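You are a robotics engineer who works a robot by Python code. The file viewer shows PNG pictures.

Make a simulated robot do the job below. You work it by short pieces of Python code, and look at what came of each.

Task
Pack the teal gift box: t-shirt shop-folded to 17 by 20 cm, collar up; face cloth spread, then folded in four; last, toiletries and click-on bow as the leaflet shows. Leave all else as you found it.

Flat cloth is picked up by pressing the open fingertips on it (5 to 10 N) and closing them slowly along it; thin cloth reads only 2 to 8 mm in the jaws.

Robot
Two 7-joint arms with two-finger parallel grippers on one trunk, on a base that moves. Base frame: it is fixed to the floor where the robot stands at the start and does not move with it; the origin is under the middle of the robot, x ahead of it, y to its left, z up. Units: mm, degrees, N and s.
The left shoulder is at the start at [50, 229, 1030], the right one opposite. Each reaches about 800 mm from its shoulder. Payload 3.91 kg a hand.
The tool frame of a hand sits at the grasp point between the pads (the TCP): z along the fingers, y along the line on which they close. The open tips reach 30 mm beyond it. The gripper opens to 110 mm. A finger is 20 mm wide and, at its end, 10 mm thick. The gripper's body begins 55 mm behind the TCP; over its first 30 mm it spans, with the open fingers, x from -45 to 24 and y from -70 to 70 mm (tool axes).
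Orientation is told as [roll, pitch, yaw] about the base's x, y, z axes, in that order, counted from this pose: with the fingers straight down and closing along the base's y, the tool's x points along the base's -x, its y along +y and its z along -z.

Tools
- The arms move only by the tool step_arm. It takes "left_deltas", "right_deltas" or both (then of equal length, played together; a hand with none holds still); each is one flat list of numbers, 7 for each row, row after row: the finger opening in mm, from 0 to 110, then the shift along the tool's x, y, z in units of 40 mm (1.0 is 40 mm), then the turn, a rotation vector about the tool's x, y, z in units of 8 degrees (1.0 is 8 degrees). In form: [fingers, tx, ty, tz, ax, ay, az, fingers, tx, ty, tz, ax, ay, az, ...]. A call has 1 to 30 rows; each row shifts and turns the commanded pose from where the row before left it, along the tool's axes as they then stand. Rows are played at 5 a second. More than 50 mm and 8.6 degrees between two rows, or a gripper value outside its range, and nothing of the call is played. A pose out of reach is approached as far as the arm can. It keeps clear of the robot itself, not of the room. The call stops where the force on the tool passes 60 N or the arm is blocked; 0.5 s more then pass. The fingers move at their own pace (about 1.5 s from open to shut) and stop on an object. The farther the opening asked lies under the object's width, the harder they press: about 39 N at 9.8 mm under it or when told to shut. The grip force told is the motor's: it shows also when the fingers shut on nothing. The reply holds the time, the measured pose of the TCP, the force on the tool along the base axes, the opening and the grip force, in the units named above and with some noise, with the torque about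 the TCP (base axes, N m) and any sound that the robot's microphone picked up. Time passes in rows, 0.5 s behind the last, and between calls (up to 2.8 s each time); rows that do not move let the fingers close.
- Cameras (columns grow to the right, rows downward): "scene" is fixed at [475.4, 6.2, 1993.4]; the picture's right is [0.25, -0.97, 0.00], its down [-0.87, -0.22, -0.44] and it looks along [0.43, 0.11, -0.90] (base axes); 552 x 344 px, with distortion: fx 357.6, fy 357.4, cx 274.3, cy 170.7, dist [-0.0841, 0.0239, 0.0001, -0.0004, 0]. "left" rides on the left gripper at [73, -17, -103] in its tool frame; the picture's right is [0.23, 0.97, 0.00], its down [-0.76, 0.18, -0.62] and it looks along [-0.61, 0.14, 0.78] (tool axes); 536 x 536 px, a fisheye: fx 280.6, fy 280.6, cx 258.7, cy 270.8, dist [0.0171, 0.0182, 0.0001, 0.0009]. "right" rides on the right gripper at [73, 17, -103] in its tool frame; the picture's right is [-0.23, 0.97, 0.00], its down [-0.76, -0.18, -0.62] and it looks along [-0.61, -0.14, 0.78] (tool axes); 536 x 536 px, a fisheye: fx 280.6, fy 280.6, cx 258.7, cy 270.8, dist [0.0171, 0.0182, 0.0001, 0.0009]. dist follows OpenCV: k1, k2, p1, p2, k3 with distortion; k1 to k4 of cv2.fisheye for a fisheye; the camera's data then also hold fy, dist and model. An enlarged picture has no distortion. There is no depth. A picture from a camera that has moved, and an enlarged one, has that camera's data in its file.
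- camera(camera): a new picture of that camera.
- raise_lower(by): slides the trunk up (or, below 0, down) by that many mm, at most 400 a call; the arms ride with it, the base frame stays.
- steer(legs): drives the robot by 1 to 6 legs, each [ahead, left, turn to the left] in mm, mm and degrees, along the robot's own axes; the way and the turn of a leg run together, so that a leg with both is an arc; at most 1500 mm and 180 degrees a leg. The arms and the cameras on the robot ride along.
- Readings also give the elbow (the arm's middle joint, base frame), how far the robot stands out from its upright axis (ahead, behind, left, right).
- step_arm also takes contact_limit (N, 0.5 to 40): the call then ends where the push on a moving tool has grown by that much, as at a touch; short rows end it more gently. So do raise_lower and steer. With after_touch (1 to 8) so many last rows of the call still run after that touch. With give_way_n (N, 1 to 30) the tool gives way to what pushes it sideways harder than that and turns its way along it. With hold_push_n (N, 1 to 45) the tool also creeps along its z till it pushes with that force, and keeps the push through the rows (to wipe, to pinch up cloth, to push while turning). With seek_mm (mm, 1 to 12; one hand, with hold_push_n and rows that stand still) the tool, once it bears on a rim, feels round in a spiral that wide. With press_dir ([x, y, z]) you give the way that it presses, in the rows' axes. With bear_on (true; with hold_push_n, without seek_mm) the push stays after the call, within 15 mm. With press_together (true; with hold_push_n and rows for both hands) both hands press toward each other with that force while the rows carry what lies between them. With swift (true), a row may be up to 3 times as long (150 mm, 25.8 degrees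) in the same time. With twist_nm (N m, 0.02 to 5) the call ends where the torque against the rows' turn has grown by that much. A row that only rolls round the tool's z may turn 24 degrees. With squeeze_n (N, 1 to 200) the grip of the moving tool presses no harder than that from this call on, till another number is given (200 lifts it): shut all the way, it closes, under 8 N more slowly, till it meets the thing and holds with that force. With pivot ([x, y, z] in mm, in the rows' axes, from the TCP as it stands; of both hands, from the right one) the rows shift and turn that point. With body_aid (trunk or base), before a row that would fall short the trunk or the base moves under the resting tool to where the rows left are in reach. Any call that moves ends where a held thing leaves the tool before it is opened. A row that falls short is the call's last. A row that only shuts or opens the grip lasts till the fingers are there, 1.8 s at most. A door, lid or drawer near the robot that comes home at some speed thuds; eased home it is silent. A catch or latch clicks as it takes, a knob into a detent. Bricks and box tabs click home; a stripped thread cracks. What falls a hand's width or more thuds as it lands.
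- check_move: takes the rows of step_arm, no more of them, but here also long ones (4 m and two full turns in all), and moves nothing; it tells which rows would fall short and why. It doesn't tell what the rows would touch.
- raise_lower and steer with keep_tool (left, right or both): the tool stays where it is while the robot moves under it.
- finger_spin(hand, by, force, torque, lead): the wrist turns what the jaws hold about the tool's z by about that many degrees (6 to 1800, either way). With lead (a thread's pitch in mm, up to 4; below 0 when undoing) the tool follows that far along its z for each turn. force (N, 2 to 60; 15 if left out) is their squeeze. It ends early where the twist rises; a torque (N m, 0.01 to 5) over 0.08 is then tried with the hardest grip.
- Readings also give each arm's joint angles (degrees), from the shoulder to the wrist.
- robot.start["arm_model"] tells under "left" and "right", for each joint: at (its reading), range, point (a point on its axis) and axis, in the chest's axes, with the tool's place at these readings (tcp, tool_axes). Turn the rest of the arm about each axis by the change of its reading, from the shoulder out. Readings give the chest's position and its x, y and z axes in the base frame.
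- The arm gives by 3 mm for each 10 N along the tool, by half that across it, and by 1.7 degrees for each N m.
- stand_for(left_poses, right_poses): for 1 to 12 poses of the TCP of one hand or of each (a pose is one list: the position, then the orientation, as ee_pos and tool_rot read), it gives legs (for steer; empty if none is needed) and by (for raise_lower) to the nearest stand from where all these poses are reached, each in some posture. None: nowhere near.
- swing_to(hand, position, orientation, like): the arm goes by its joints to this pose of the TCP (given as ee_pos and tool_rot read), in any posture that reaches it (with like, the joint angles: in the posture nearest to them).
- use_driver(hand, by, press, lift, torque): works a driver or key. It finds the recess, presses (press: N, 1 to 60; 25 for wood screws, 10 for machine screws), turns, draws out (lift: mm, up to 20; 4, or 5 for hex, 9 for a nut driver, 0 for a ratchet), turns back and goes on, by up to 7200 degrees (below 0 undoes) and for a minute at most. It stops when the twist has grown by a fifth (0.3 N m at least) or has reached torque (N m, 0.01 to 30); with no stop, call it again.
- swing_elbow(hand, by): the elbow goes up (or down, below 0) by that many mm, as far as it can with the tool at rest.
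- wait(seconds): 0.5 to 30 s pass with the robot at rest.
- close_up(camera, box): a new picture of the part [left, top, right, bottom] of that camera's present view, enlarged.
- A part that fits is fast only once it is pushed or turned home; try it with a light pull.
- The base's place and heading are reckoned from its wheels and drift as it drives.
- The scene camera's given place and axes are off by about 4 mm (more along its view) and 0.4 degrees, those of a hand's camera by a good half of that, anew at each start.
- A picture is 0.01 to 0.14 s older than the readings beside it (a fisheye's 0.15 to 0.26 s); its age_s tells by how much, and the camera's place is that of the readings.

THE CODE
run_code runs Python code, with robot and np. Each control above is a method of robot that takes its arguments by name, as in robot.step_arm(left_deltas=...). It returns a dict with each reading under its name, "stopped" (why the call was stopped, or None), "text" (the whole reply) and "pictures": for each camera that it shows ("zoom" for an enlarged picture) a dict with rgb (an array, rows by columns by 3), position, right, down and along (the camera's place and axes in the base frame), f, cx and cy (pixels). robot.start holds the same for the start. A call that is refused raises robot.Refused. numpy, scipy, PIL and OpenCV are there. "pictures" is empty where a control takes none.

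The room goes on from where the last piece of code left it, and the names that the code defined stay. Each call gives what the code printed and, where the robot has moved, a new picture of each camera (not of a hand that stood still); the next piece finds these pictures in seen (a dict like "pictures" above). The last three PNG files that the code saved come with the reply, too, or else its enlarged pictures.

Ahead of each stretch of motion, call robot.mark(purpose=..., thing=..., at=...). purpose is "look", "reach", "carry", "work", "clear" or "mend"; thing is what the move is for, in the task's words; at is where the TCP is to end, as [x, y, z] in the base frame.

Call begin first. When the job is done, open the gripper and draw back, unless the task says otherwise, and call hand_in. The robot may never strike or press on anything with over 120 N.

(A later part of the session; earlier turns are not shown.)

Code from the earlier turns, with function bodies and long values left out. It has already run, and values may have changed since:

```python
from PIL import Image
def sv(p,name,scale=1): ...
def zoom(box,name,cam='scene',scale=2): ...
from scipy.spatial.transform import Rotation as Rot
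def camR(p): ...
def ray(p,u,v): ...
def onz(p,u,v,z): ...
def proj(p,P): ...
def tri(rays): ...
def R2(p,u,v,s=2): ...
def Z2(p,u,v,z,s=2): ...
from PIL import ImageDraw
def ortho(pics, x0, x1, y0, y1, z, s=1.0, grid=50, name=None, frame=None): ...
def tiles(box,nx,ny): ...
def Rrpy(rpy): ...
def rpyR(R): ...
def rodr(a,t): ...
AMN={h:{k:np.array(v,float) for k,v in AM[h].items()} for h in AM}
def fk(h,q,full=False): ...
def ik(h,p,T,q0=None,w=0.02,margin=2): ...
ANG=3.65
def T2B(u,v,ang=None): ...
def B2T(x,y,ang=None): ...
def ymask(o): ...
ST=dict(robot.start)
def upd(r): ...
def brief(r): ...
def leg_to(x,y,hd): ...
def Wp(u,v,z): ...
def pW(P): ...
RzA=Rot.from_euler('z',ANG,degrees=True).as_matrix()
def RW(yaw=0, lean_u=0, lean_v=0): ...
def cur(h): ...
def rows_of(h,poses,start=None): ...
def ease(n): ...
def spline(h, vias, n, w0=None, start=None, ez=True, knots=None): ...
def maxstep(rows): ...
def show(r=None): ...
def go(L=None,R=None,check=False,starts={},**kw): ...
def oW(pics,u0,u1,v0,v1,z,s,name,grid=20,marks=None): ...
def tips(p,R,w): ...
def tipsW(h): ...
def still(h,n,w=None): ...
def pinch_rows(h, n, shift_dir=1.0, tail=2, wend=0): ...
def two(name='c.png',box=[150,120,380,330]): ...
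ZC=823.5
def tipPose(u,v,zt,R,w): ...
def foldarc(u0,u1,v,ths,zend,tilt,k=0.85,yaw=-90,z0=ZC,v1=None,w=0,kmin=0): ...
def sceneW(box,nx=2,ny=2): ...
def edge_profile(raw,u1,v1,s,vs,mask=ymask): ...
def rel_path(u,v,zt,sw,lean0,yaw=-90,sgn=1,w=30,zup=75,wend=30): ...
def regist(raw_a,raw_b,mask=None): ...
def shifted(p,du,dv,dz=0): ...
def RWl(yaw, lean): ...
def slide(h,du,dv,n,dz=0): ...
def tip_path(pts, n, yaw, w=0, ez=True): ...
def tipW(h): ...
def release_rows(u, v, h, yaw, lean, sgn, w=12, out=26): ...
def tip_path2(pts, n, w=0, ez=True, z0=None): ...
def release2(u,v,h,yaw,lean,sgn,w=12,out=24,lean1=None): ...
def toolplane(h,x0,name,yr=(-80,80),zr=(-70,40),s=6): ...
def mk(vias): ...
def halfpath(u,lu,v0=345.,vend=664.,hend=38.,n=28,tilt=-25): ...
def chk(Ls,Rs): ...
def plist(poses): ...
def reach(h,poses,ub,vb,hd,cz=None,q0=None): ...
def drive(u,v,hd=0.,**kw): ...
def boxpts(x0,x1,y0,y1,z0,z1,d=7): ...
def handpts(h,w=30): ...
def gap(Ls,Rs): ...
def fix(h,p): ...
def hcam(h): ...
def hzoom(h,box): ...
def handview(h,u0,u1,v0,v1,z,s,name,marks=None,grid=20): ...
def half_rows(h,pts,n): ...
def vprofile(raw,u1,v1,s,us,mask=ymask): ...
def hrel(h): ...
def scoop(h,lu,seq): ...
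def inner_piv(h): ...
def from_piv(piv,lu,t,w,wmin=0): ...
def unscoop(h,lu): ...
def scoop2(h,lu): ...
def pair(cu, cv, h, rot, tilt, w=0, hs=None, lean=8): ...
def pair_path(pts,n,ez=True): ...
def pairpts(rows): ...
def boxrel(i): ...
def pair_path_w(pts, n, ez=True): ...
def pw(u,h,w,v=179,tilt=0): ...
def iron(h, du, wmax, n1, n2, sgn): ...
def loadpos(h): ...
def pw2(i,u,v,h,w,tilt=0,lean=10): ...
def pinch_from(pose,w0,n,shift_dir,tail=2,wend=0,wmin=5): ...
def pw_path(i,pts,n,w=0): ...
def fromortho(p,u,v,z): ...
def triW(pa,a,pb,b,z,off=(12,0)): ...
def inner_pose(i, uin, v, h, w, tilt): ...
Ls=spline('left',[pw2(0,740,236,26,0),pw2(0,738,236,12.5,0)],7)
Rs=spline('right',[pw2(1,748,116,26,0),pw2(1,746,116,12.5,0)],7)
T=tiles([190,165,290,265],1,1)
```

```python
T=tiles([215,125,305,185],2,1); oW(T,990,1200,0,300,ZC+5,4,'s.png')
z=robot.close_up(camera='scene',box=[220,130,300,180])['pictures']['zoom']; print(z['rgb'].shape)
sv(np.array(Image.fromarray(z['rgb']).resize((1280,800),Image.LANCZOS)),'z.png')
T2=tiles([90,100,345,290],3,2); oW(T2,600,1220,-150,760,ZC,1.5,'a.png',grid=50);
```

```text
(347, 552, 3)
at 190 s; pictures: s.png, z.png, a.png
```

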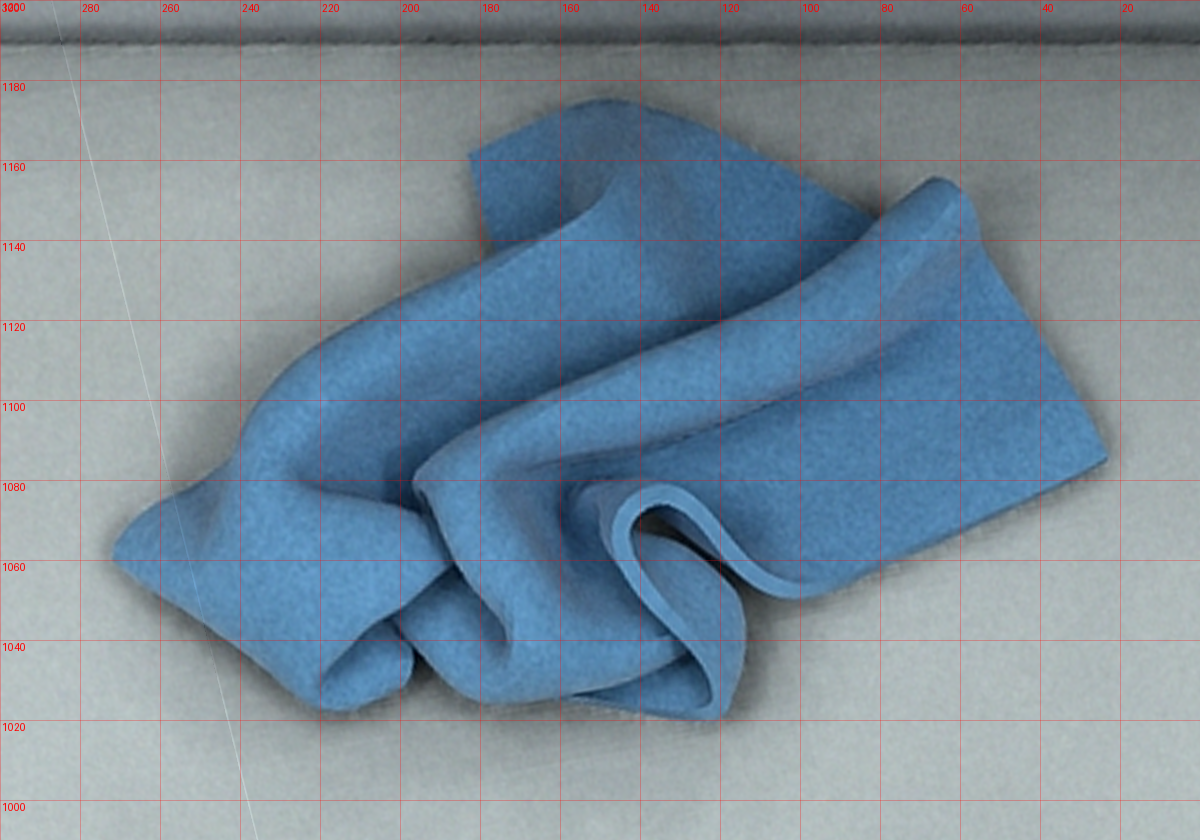

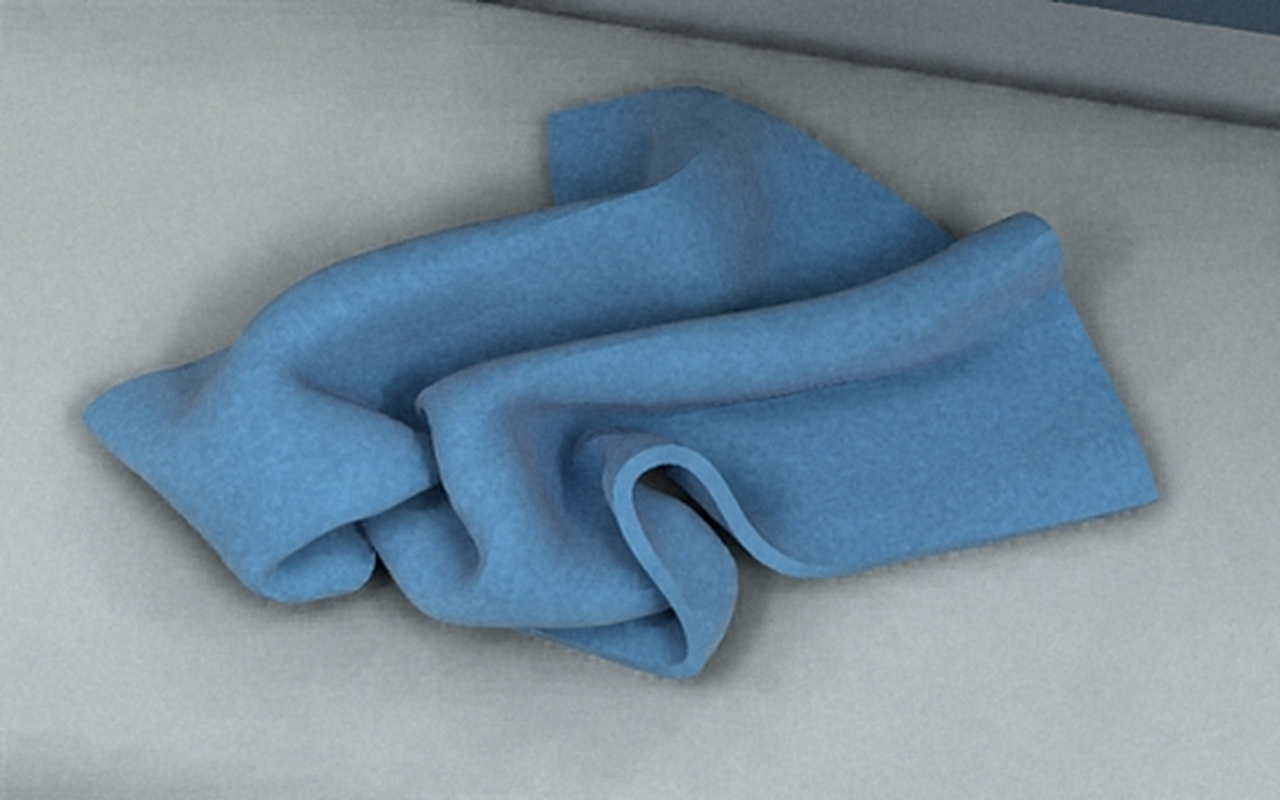

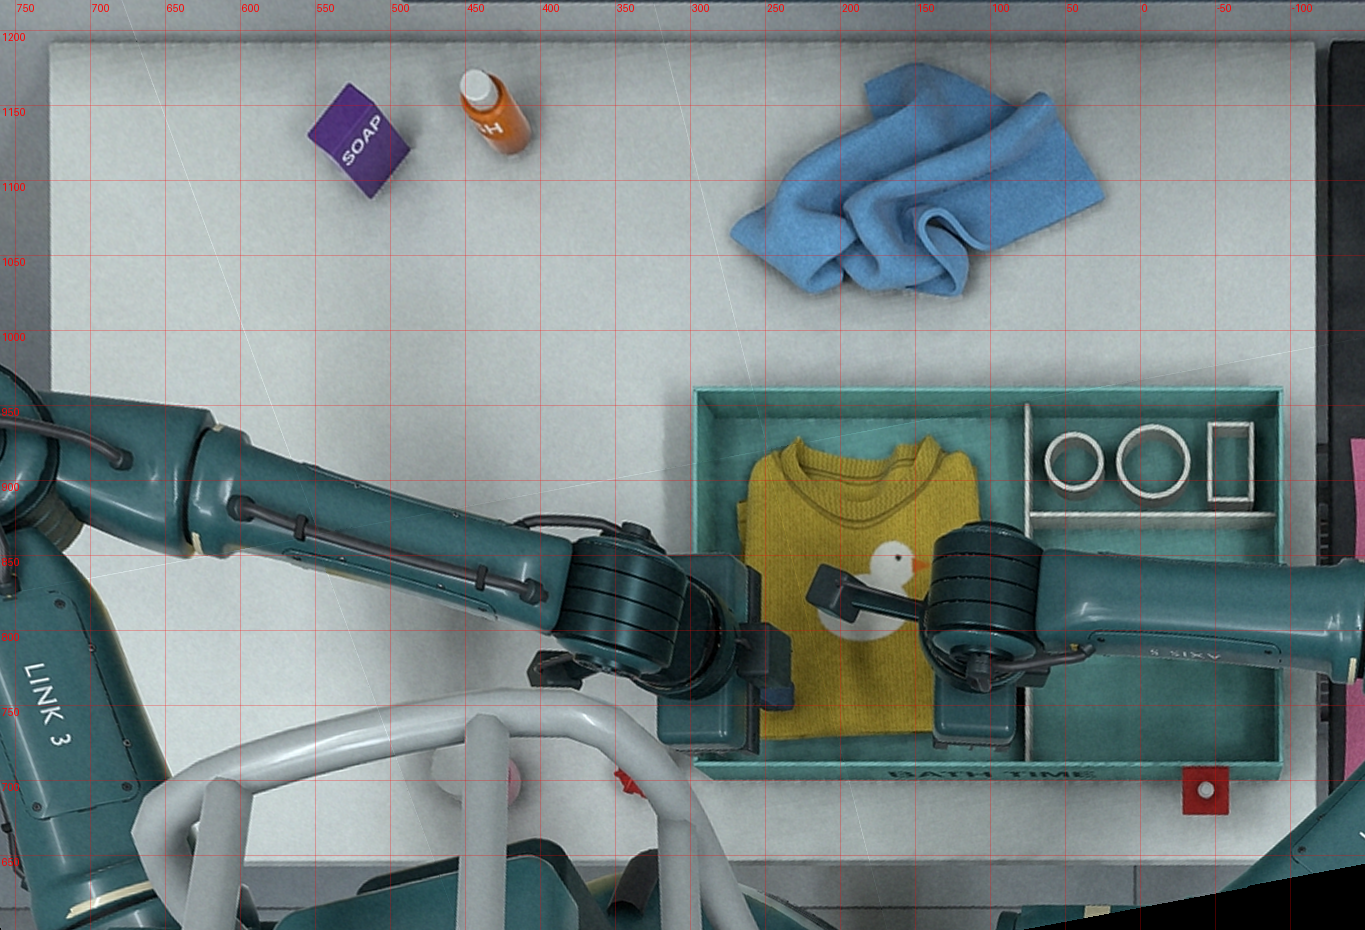

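```python
def RG(yaw,tilt=0,lean=0):
    # tilt>0: fingers point toward tool +y (closing plane); lean>0: fingers point toward tool +x (camera side)
    R=RW(yaw,0,0)
    return R@Rot.from_rotvec([0,np.radians(lean),0]).as_matrix()@Rot.from_rotvec([-np.radians(tilt),0,0]).as_matrix()
R_=RG(-90,20,10); print(pW(R_[:,2]*100),pW(R_[:,1]*100),pW(R_[:,0]*100))
def tp(u,v,h,yaw,tilt,lean,w): return tipPose(u,v,ZC+h,RG(yaw,tilt,lean),w)
def inp(u,v,h,yaw,tilt,lean,w):
    p,R,_=tp(u,v,h,yaw,tilt,lean,w); return (p+R[:,1]*w/2,R,w)
Lk=[inp(1075,168,90,-80,35,-8,0),inp(1130,166,3,-80,35,-8,0),inp(1090,166,3,-80,18,-8,10),inp(1052,166,3,-80,3,-8,30)]
Rk=[inp(990,40,100,-150,0,10,32),inp(1000,45,3,-150,3,10,32)]
for ub,vb in((435,226),(440,160),(440,110)):
  for cz in (1120,1060):
    print(ub,vb,cz,[round(reach('left',Lk[:i+1],ub,vb,0,cz)[0],1) for i in range(4)],round(reach('right',Rk,ub,vb,0,cz)[0],1))
print(np.round(reach('left',Lk,435,226,0)[1])); print(np.round(reach('right',Rk,435,226,0)[1]))
print(AMN['left']['range'].T)
for ps in Lk:
    P=np.array([pW(q) for q in ps[0]+handpts('left',ps[2])@ps[1].T]); m=P[:,2]>ZC+70; m2=P[:,0]<1090; print(P[m,0].max().round(), (P[m2,2].min()-ZC).round())
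```

```text
[ 34.2  16.3 -92.5] [94.  -5.9 33.7] [-0.  98.5 17.4]
435 226 1120 [np.float64(0.0), np.float64(0.0), np.float64(0.0), np.float64(14.2)] 0.0
435 226 1060 [np.float64(0.0), np.float64(0.0), np.float64(0.0), np.float64(9.9)] 0.0
440 160 1120 [np.float64(0.0), np.float64(0.0), np.float64(0.0), np.float64(0.0)] 0.0
440 160 1060 [np.float64(0.0), np.float64(0.0), np.float64(0.0), np.float64(0.0)] 0.0
440 110 1120 [np.float64(0.0), np.float64(0.0), np.float64(0.0), np.float64(0.0)] 0.0
440 110 1060 [np.float64(0.0), np.float64(0.0), np.float64(0.0), np.float64(0.0)] 0.0
[[ 100.   -4. -113.   62.   75.  -60.   -2.]
 [  84.  -16. -114.   28.   76.  -50.  -20.]
 [  83.  -17. -102.   19.   89.  -63.  -39.]
 [  82.  -20.  -92.    9.   93.  -74.  -51.]]
[[  89.   40.  -85.   84.  -94.   85.   14.]
 [  81.   37.  -90.   81. -102.   75.   16.]]
[[ -66.  -23. -147.    2. -164. -115. -172.]
 [ 170.  147.  147.  144.  164.  115.  172.]]
1088.0 81.0
1140.0 29.0
1136.0 -3.0
1133.0 1.0
at 190 s; pictures: none, as the robot has not moved
```

```python
robot.mark(purpose='reach',thing='face cloth corners',at=[float(x) for x in Wp(1045,168,ZC+110)])
dv=86; du=-4
Ls=spline('left',[pw2(0,742,237,55,0),inp(830,168+dv,105,-87,12,-9,0),inp(1060+du,168+dv,85,-80,35,-8,0)],14)
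Rs=spline('right',[pw2(1,750,116,55,0),inp(815,30+dv,110,-108,0,10,12),inp(985+du,30+dv,110,-150,0,10,32)],14)
print(gap(Ls,Rs)); go(Ls,Rs,check=True)
r=go(Ls,Rs)
r=drive(439.5,140.5,0.4)
print(tipW('left'),tipW('right'))
T=tiles([190,165,290,265],1,1); oW(T,680,960,50,310,ZC+20,3.5,'s.png');
```

```text
[23. 24. 27. 37. 48. 58. 65. 68. 62. 56. 50. 45. 42. 40.]
{'left_deltas': array([35.9,  4.2]), 'right_deltas': array([33.4,  6.4])}
every row is in reach
t=193.7 stopped=None
  left W [1038.6  255.9  931.1] rpyW [ 34.7  -8.1 -79.9] F [-0.2, 0.0, -0.1] w 0.0 gf 30.7 elbW [ 785.   508.2 1173.1] q [ 101.   14. -113.   82.   68.  -60.    2.]
  right W [984.4  98.  963.3] rpyW [  -0.2   10.4 -150.3] F [-0.9, -0.1, -1.3] w 31.0 gf 0.0 elbW [ 762.1 -148.9 1125. ] q [ 91.  32. -86.  85. -94.  85.  24.]
  >> left joints allow a turn about the tool's z of: [180.0, -230.0] | right joints allow a turn about the tool's z of: [150.0, -190.0]
t=195.4 stopped=None
  left W [1041.9  170.2  931.2] rpyW [ 34.8  -8.1 -79.9] F [-0.4, -0.5, -0.2] w 0.0 gf 29.8 elbW [ 789.6  423.4 1172.9] q [ 101.   14. -113.   82.   68.  -60.    2.]
  right W [987.6  12.5 963.2] rpyW [  -0.3   10.4 -150.2] F [-1.2, 0.3, -0.7] w 31.0 gf 0.0 elbW [ 765.8 -234.  1125.1] q [ 91.  32. -86.  85. -94.  85.  24.]
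  base W [438.2 138.3] hd 0.1
[1059.4  169.8   83.3] [992.2  15.3 110.2]
at 195 s; pictures: scene, right, left, s.png
```

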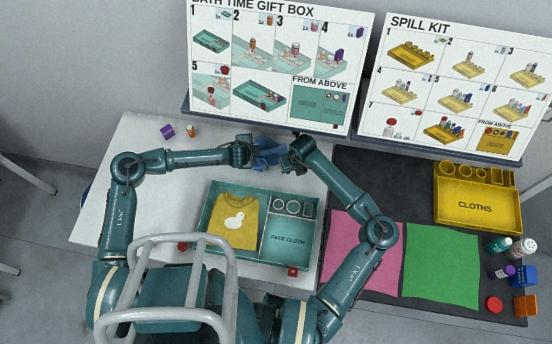

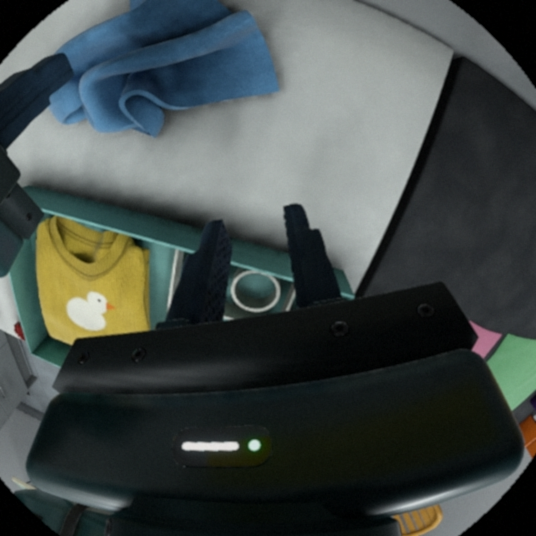

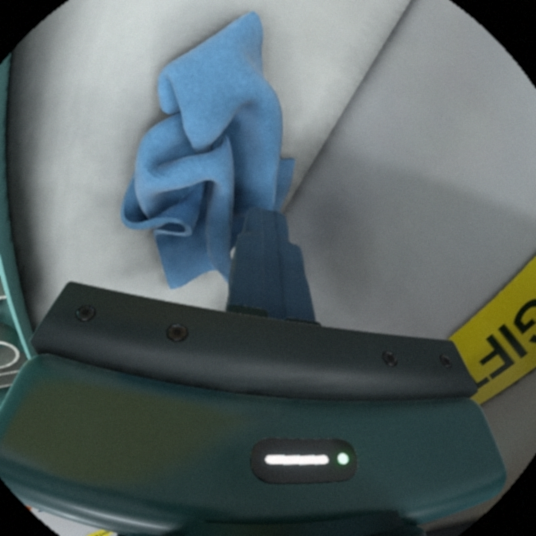

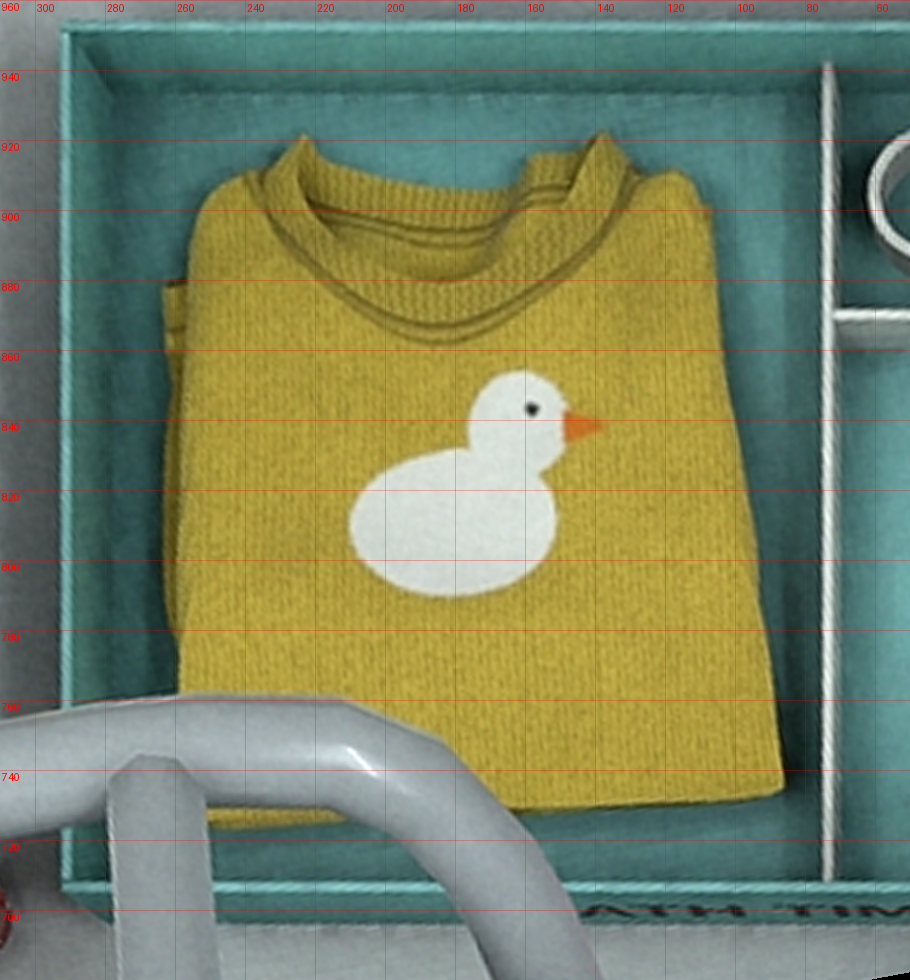

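```python
a,pl=handview('left',990,1200,0,300,ZC+2,4,'l.png')
b,pr=handview('right',900,1200,-40,260,ZC+2,3.5,'r.png')
def onu(p,x,y,u):
    o,d=ray(p,x,y); n=Wp(1,0,0); return pW(o+d*(u-o@n)/(d@n))-[0,0,ZC]
print('cam',pW(pl['position'])-[0,0,ZC])
for x,y in ((410,0),(350,110),(290,205)): print('junction',pW(onz(pl,x,y,821)))
for x,y in ((535,258),(456,338),(472,405),(535,362),(490,440)): print('wall',onu(pl,x,y,1180),onu(pl,x,y,1150))
sv(np.array(Image.fromarray(pl['rgb']).resize((1072,1072),Image.LANCZOS)),'c.png')
```

```text
cam [954.3 237.9 170.4]
junction [1176.   373.9  821. ]
junction [1187.3  250.7  821. ]
junction [1185.5  132.6  821. ]
wall [1180.   250.4  198.8] [1150.   248.8  195. ]
wall [1180.   167.2  202. ] [1150.   176.6  197.8]
wall [1180.   143.8  255.7] [1150.   156.3  244.3]
wall [1180.   203.8  255.4] [1150.   208.3  244.1]
wall [1180.   138.8  291.9] [1150.   152.   275.7]
at 195 s; pictures: l.png, r.png, c.png
```

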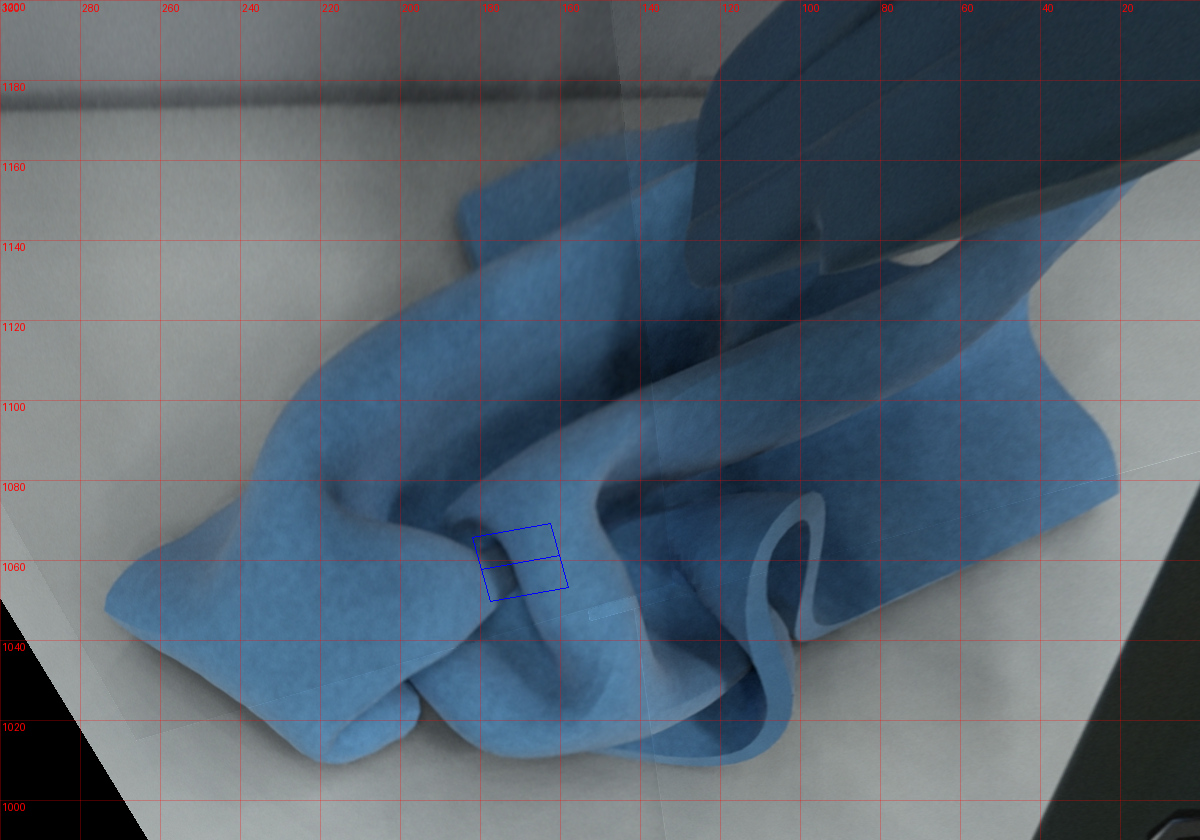

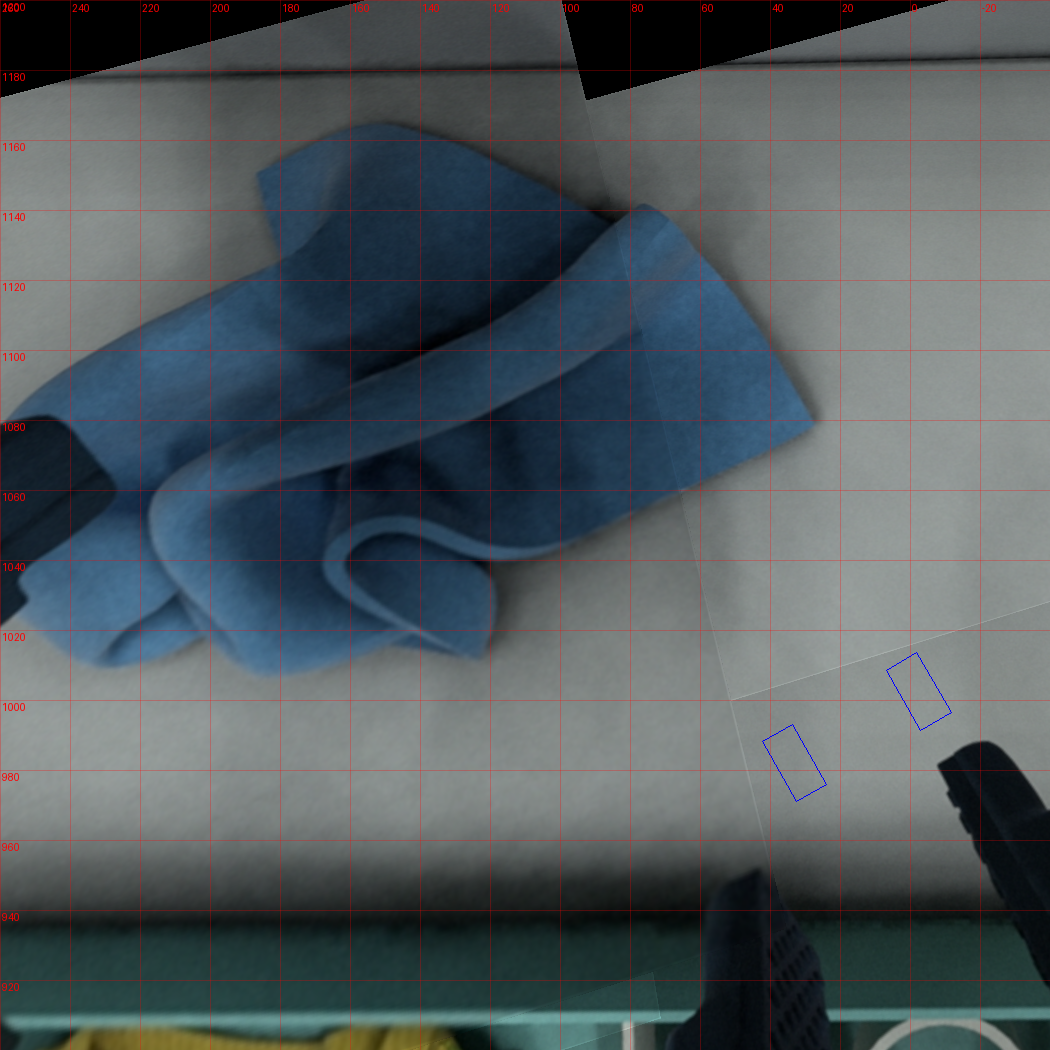

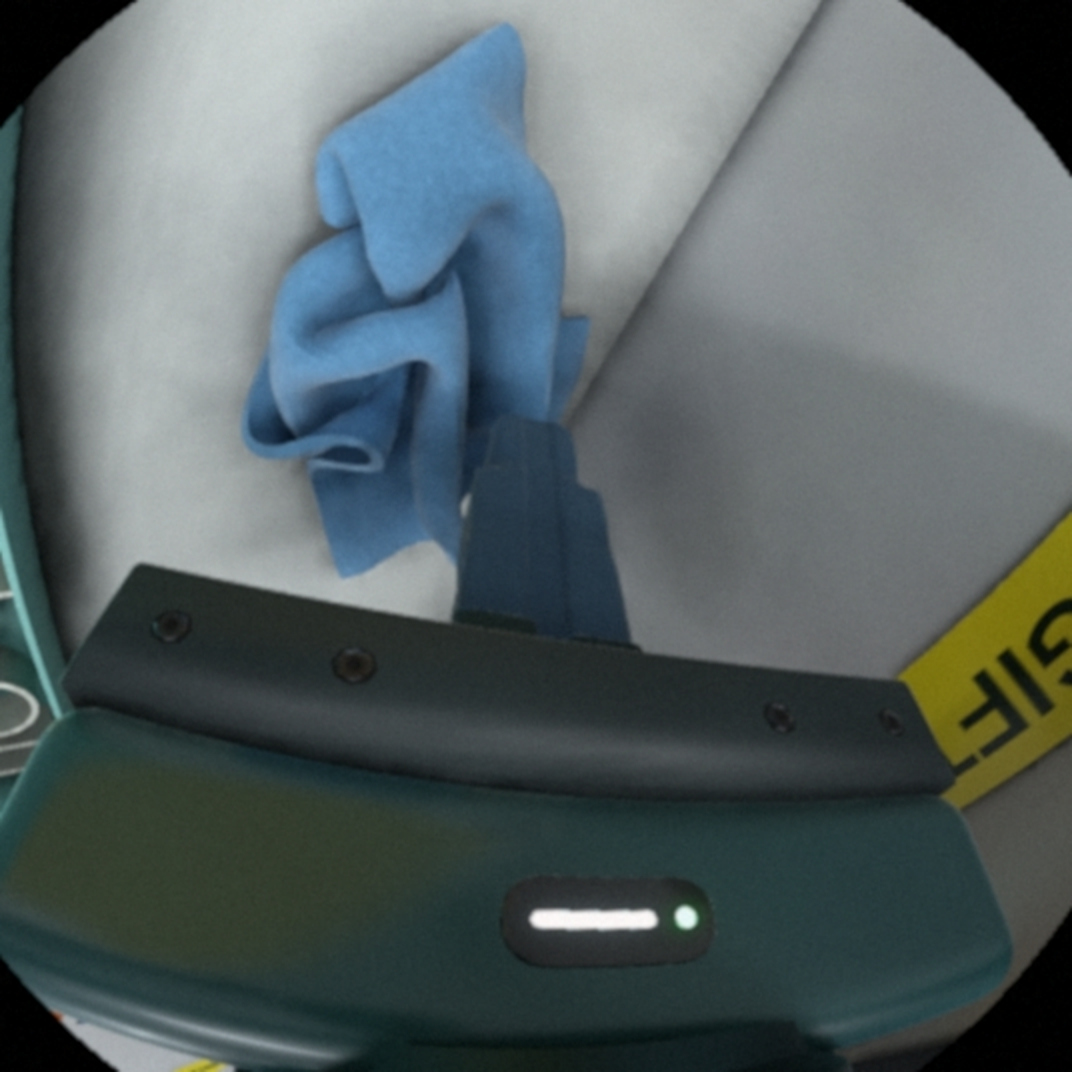

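```python
P0=robot.start['pictures']
sv(np.hstack([P0['left']['rgb'],P0['right']['rgb']]),'h.png')
for h in('left','right'): print(h,pW(np.array(P0[h]['position'])),P0[h]['along'])
z1=robot.close_up(camera='scene',box=[165,0,400,146])['pictures']['zoom']; z2=robot.close_up(camera='scene',box=[335,0,552,180])['pictures']['zoom']
print(z1['rgb'].shape,z2['rgb'].shape)
sv(np.array(Image.fromarray(z1['rgb']).resize((z1['rgb'].shape[1]*2,z1['rgb'].shape[0]*2),Image.LANCZOS)),'z1.png')
sv(np.array(Image.fromarray(z2['rgb']).resize((z2['rgb'].shape[1]*2,z2['rgb'].shape[0]*2),Image.LANCZOS)),'z2.png')
```

```text
left [ 350.9  253.  1135.2] [ 0.6  0.1 -0.8]
right [ 329.   -85.9 1093.1] [ 0.6 -0.1 -0.8]
(347, 552, 3) (347, 552, 3)
at 195 s; pictures: h.png, z1.png, z2.png
```

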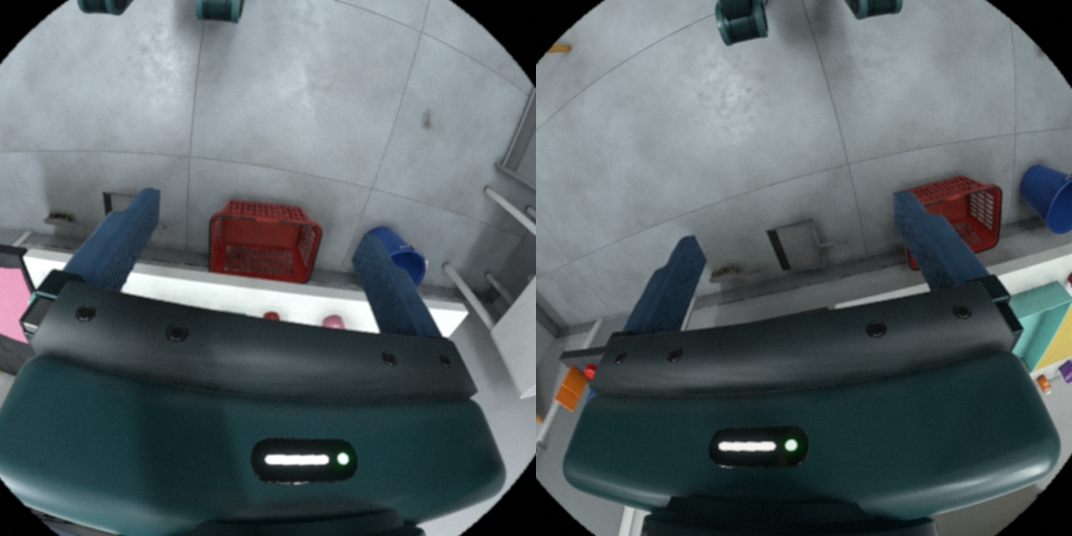

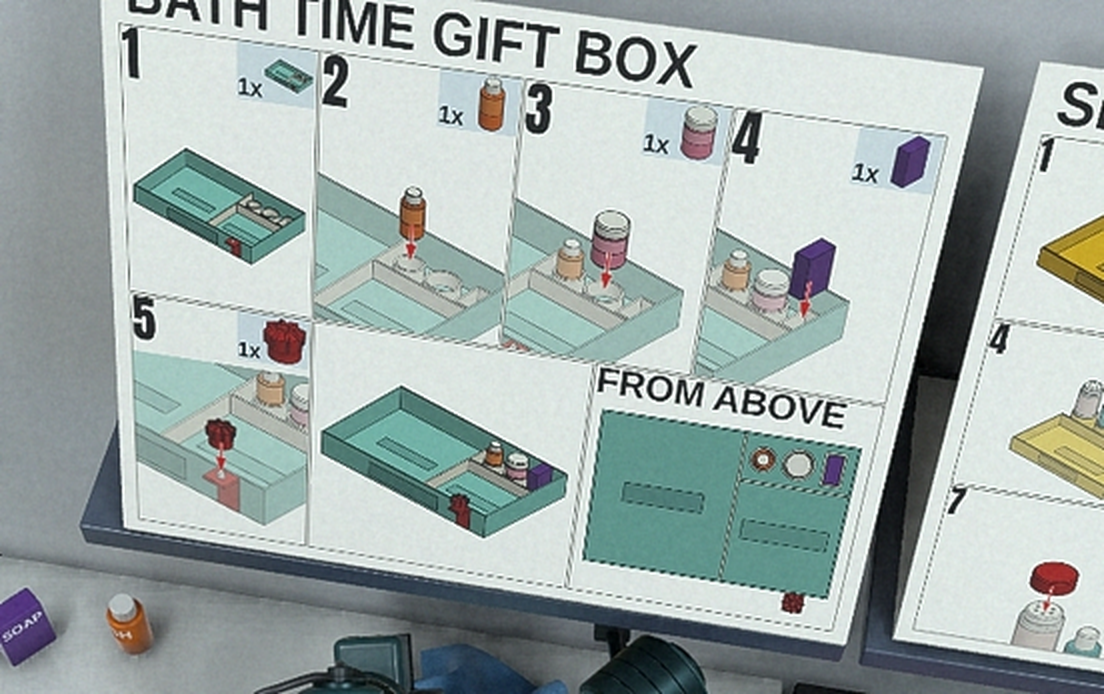

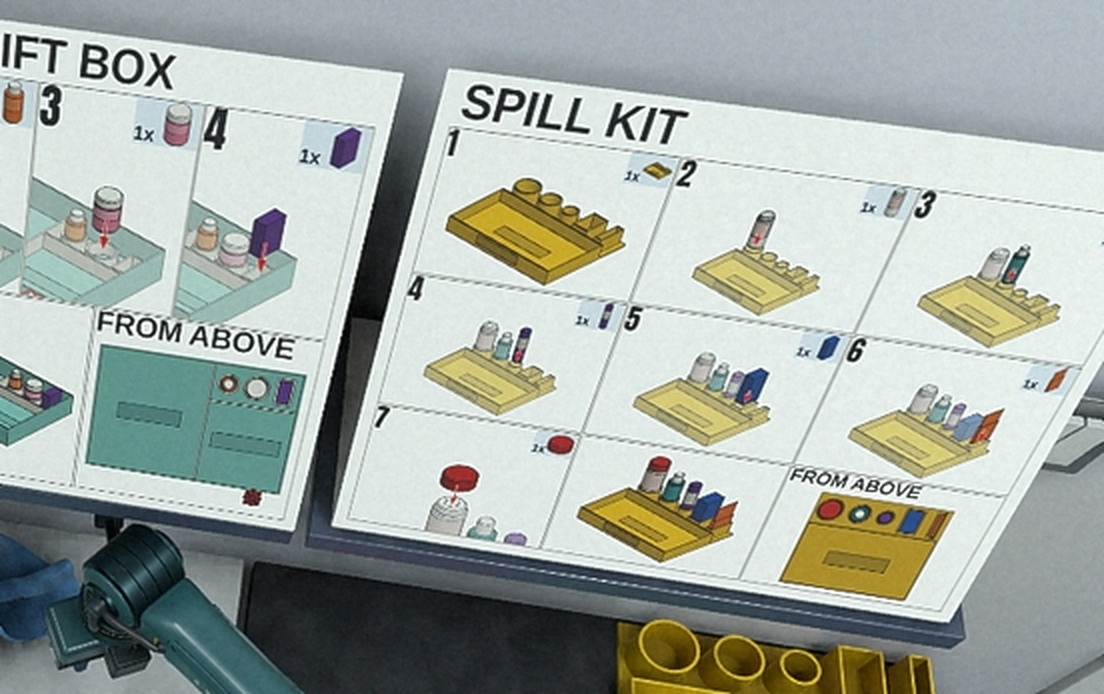

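```python
def onh(p,x,y,h): return pW(onz(p,x,y,ZC+h))-[0,0,ZC]
b=onu(z2,350/2,319/2,1192); print('back of ledge at wall',b)
for nm,p,x,y in (('ledge2 front top left',z2,308,535),('ledge2 front bottom left',z2,307,550),('leaf2 bottom left',z2,332,523),('ledge1 front top right',z1,843,645),('ledge1 front top left',z1,81,524),('ledge1 front bottom left',z1,85,541),('leaf1 bottom left',z1,125,529),('leaf1 bottom right',z1,848,645),('ledge2 front top right',z2,965,637)):
    print(nm,onh(p,x/2,y/2,b[2]))
for nm,p,x,y in (('leaf1 top right',z1,984,68),('leaf2 top left',z2,448,69)): print(nm,onu(p,x/2,y/2,1192))
for h in('left','right'):
    p,R=cur(h); P=np.array([pW(q) for q in p+handpts(h,30)@R.T])-[0,0,ZC]
    for hh in (200,250,300,350): 
        m=P[:,2]>hh
        if m.any(): print(h,'above',hh,'max u',P[m,0].max().round())
    print(h,'top',P[:,2].max())
```

```text
back of ledge at wall [1192.  -143.9  376.6]
ledge2 front top left [ 988.9 -129.8  376.6]
ledge2 front bottom left [ 976.4 -130.3  376.6]
leaf2 bottom left [1002.2 -145.8  376.6]
ledge1 front top right [ 990.  -118.1  376.6]
ledge1 front top left [990.3 331.5 376.6]
ledge1 front bottom left [979.1 325.6 376.6]
leaf1 bottom left [991.7 305.  376.6]
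leaf1 bottom right [ 990.6 -120.9  376.6]
ledge2 front top right [ 990.5 -580.7  376.6]
leaf1 top right [1192.  -127.7  601.1]
leaf2 top left [1192.  -153.1  608.5]
left above 200 max u 1066.0
left above 250 max u 990.0
left above 300 max u 967.0
left top 319.0289995520425
right above 200 max u 1072.0
right above 250 max u 1072.0
right above 300 max u 1015.0
right above 350 max u 1007.0
right top 383.6223810882384
at 195 s; pictures: none, as the robot has not moved
```

```python
z=robot.close_up(camera='scene',box=[270,118,334,158])['pictures']['zoom']
im=Image.fromarray(z['rgb']).resize((1104,694),Image.LANCZOS); d=ImageDraw.Draw(im)
C=np.array(ST['chest position']); A=np.array(ST['chest axes']).reshape(3,3)
p,Tm,pts,axs=fk('right',np.array(ST['right_joint angles']),True)
for i in (4,5,6):
    P=C+A.T@pts[i]; ax=A.T@axs[i]; print(i+1,pW(P)-[0,0,ZC],pW(ax*100))
    uv=proj(z,np.array([P+Wp(9,0,0)+ax*s for s in(-40,0,40)]))*2; d.line([tuple(x) for x in uv],fill=(255,0,0),width=2); d.ellipse([uv[1,0]-4,uv[1,1]-4,uv[1,0]+4,uv[1,1]+4],fill=(255,255,0))
im.save('z.png'); print(ST['text'])
```

```text
5 [ 838.2 -169.3  309.7] [59.  80.3  8.4]
6 [958.6  -5.5 326.9] [-80.   59.6  -6.9]
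7 [967.1  -0.3 272.8] [ 15.4   9.3 -98.4]
time_s: 195.4
left_ee_pos: [1029.0, 236.2, 931.2]
left_tool_rot: [34.8, -8.1, -76.3]
left_ft_force: [-0.4, -0.5, -0.2]
left_moment: [0.05, -0.05, 0.04]
left_gripper_width: 0.0
left_finger_force: 29.8
left_joint angles: [101.3, 13.5, -112.6, 82.4, 67.5, -59.9, 2.3]
left_elbow: [761.0, 472.8, 1172.9]
right_ee_pos: [984.8, 75.3, 963.2]
right_tool_rot: [-0.3, 10.4, -146.6]
right_ft_force: [-1.2, 0.3, -0.7]
right_moment: [-0.01, -0.2, -0.04]
right_gripper_width: 31.0
right_finger_force: 0.0
right_joint angles: [90.7, 31.5, -85.6, 84.9, -93.8, 85.2, 24.0]
right_elbow: [779.1, -184.8, 1125.1]
trunk travel left (down, up): [-340.0, 163.0]
robot x, y, heading: [428.5, 165.9, 3.7]
stands out: [630.0, 300.0, 350.0, 440.0]
chest position: [429.4, 165.8, 1120.3]
chest axes: [[0.9977, 0.0679, 0.0], [-0.0679, 0.9977, 0.0002], [0.0, -0.0002, 1.0]]
at 195 s; pictures: z.png
```

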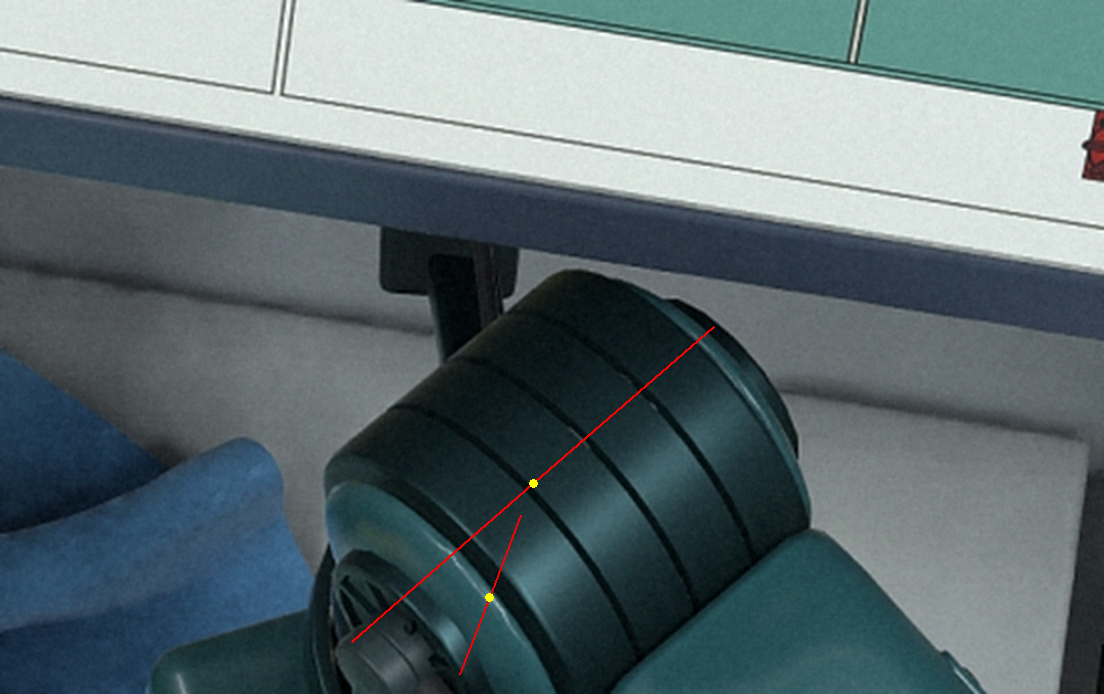

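```python
def shelf_dist(P):
    # P: n x 3 in (u,v,h); signed distance to ledge box and the leaflet leaning over it
    def boxd(P,lo,hi):
        q=np.maximum(np.maximum(np.array(lo)-P,P-np.array(hi)),0); return np.linalg.norm(q,axis=1)
    d=boxd(P,[978,-600,355],[1180,335,380])
    for s in np.linspace(0,1,12): d=np.minimum(d,boxd(P,[980+200*s,-600,377],[1180,312,380+224*s]))
    return d
def WH(P): return P@RzA-[0,0,ZC]
def clear(h,poses,base=None,cz=None):
    if base is None:
        x,y,hd=ST['robot x, y, heading']; base=(*B2T(x,y),hd-ANG)
    e,Q=reach(h,poses,*base,cz); cz=ST['chest position'][2] if cz is None else cz
    C=Wp(base[0],base[1],cz); Rb=Rot.from_euler('z',ANG+base[2],degrees=True).as_matrix(); out=[]
    for (p,R,w),q in zip(poses,Q):
        hp=handpts(h,w); hp=hp[(hp[:,2]>-155)&~((hp[:,2]<-130)&(np.hypot(hp[:,0],hp[:,1])>46.5)&(hp[:,0]<40))]
        d1=shelf_dist(WH(p+hp@R.T)).min()
        _,_,pts,axs=fk(h,q,True); a=C+Rb@pts[3]; b=p-R[:,2]*190
        d2=shelf_dist(WH(np.array([a+(b-a)*s for s in np.linspace(0,1,15)]))).min()-48
        out.append(round(min(d1,d2)))
    return round(e,1),out
print(WH(Wp(1,2,ZC+3)[None]))
robot.mark(purpose='reach',thing='far corner of the face cloth',at=[float(x) for x in Wp(1127,173,ZC+34)])
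Ls=spline('left',[inp(1110,170,70,-75,30,-8,0),inp(1140,171,36,-72,28,-8,0)],7)
Rs=spline('right',[inp(978,34,85,-150,0,10,32),inp(985,42,65,-150,0,10,32)],7)
print(gap(Ls,Rs),clear('left',Ls),clear('right',Rs))
r=go(Ls,Rs)
a,pl=handview('left',1080,1190,110,220,ZC+2,6,'l.png')
two('c.png',[150,100,390,340])
```

```text
[[1. 2. 3.]]
[43. 41. 42. 48. 52. 53. 50.] (np.float64(0.0), [49, 43, 39, 39, 46, 55, 62]) (np.float64(0.0), [-9, -2, 6, 13, 20, 25, 28])
t=197.2 stopped=None
  left W [1125.4  169.7  885.7] rpyW [ 28.   -8.1 -72.1] F [-0.3, 0.0, -0.3] w 0.0 gf 30.6 elbW [ 797.4  343.  1109. ] q [  89.   -1. -107.   41.   79.  -58.  -20.]
  right W [988.4  24.7 917.8] rpyW [   0.2   10.2 -150.1] F [-0.9, 0.4, -1.0] w 31.0 gf 0.1 elbW [ 770.3 -224.5 1104. ] q [ 87.  30. -88.  84. -98.  81.  25.]
  >> left joints allow a turn about the tool's z of: [150.0, -190.0] | right joints allow a turn about the tool's z of: [150.0, -190.0]
at 197 s; pictures: scene, right, left, l.png, c.png
```

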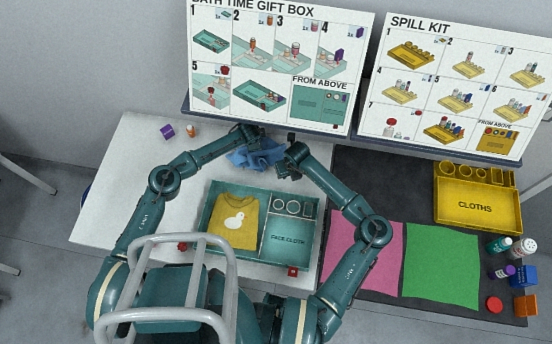

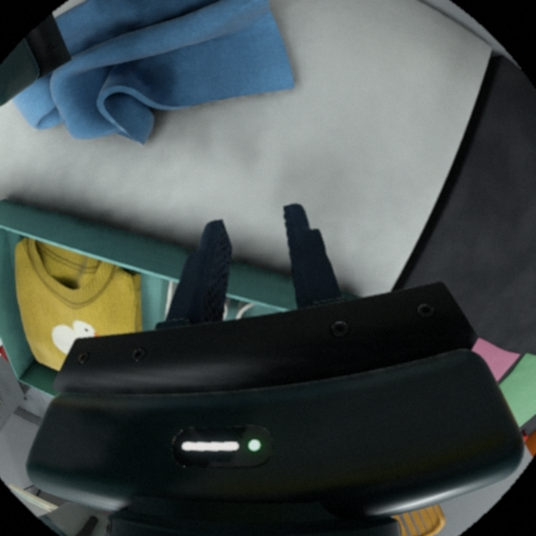

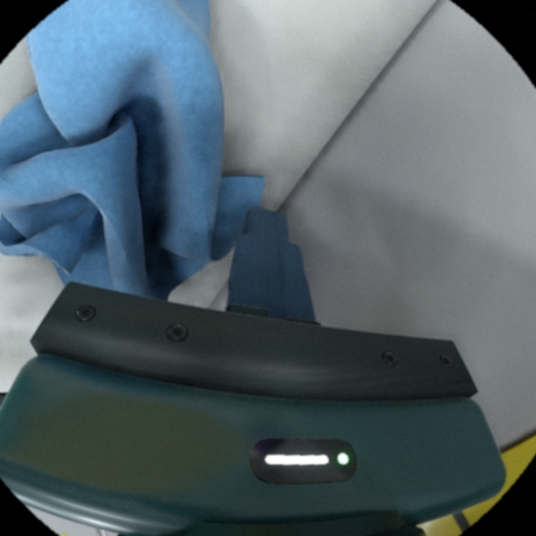

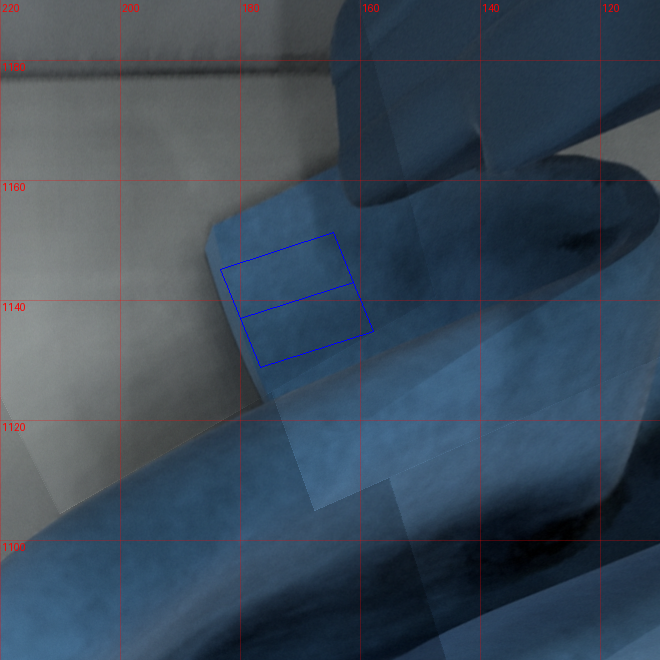

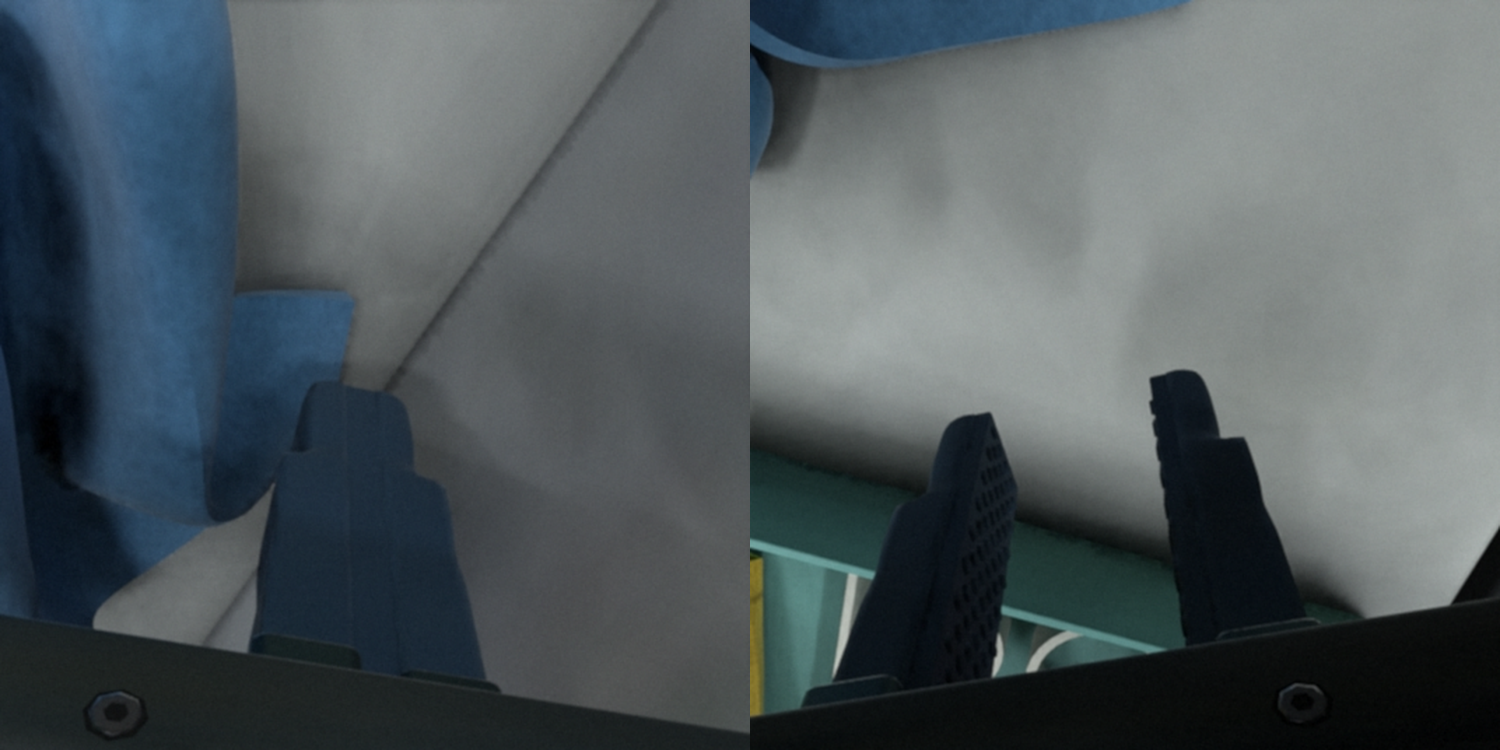

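```python
Ls=spline('left',[inp(1140.5,171,16,-70,28,-8,0)],3)
r=go(Ls)
Ls=[inp(1139,171,h,-70,28,-8,0) for h in (13,10,8,6,4,2,0)]
r=go(Ls,contact_limit=3)
print(tipW('left'))
two('c.png',[150,100,390,340])
```

```text
t=198.1 stopped=None
  left W [1126.6  169.6  865.6] rpyW [ 27.9  -8.1 -70.1] F [-0.2, -0.1, 0.2] w 0.0 gf 29.8 elbW [ 795.7  331.9 1096. ] q [  86.   -3. -107.   37.   78.  -58.  -19.]
  right W [988.4  24.6 918. ] rpyW [   0.2   10.2 -150.1] F [-0.9, 0.6, -0.9] w 31.0 gf 0.1 elbW [ 769.2 -225.5 1105. ] q [ 87.  30. -88.  84. -98.  81.  25.]
  >> left joints allow a turn about the tool's z of: [150.0, -190.0]
t=200.1 stopped=stopped in row 7 (left hand): the force on the tool changed by as much as was asked; the commanded pose now lies on the row's line, as far along as the tool got
  left W [1124.6  169.8  855.4] rpyW [ 28.   -7.8 -69.7] F [-0.2, -0.1, 0.9] w 0.0 gf 30.3 elbW [ 794.6  331.2 1090.1] q [  86.   -3. -108.   37.   77.  -57.  -18.]
  right W [988.2  24.6 918. ] rpyW [   0.2   10.2 -150.1] F [-0.8, 0.1, -1.1] w 31.0 gf 0.0 elbW [ 769.2 -225.5 1105. ] q [ 87.  30. -88.  84. -98.  81.  25.]
  >> left joints allow a turn about the tool's z of: [150.0, -190.0] | stopped in row 7 (left hand): the force on the tool changed by as much as was asked; the commanded pose now lies on the row's line, as far along as the tool got
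[1139.   171.3    5.7]
at 200 s; pictures: scene, left, c.png
```

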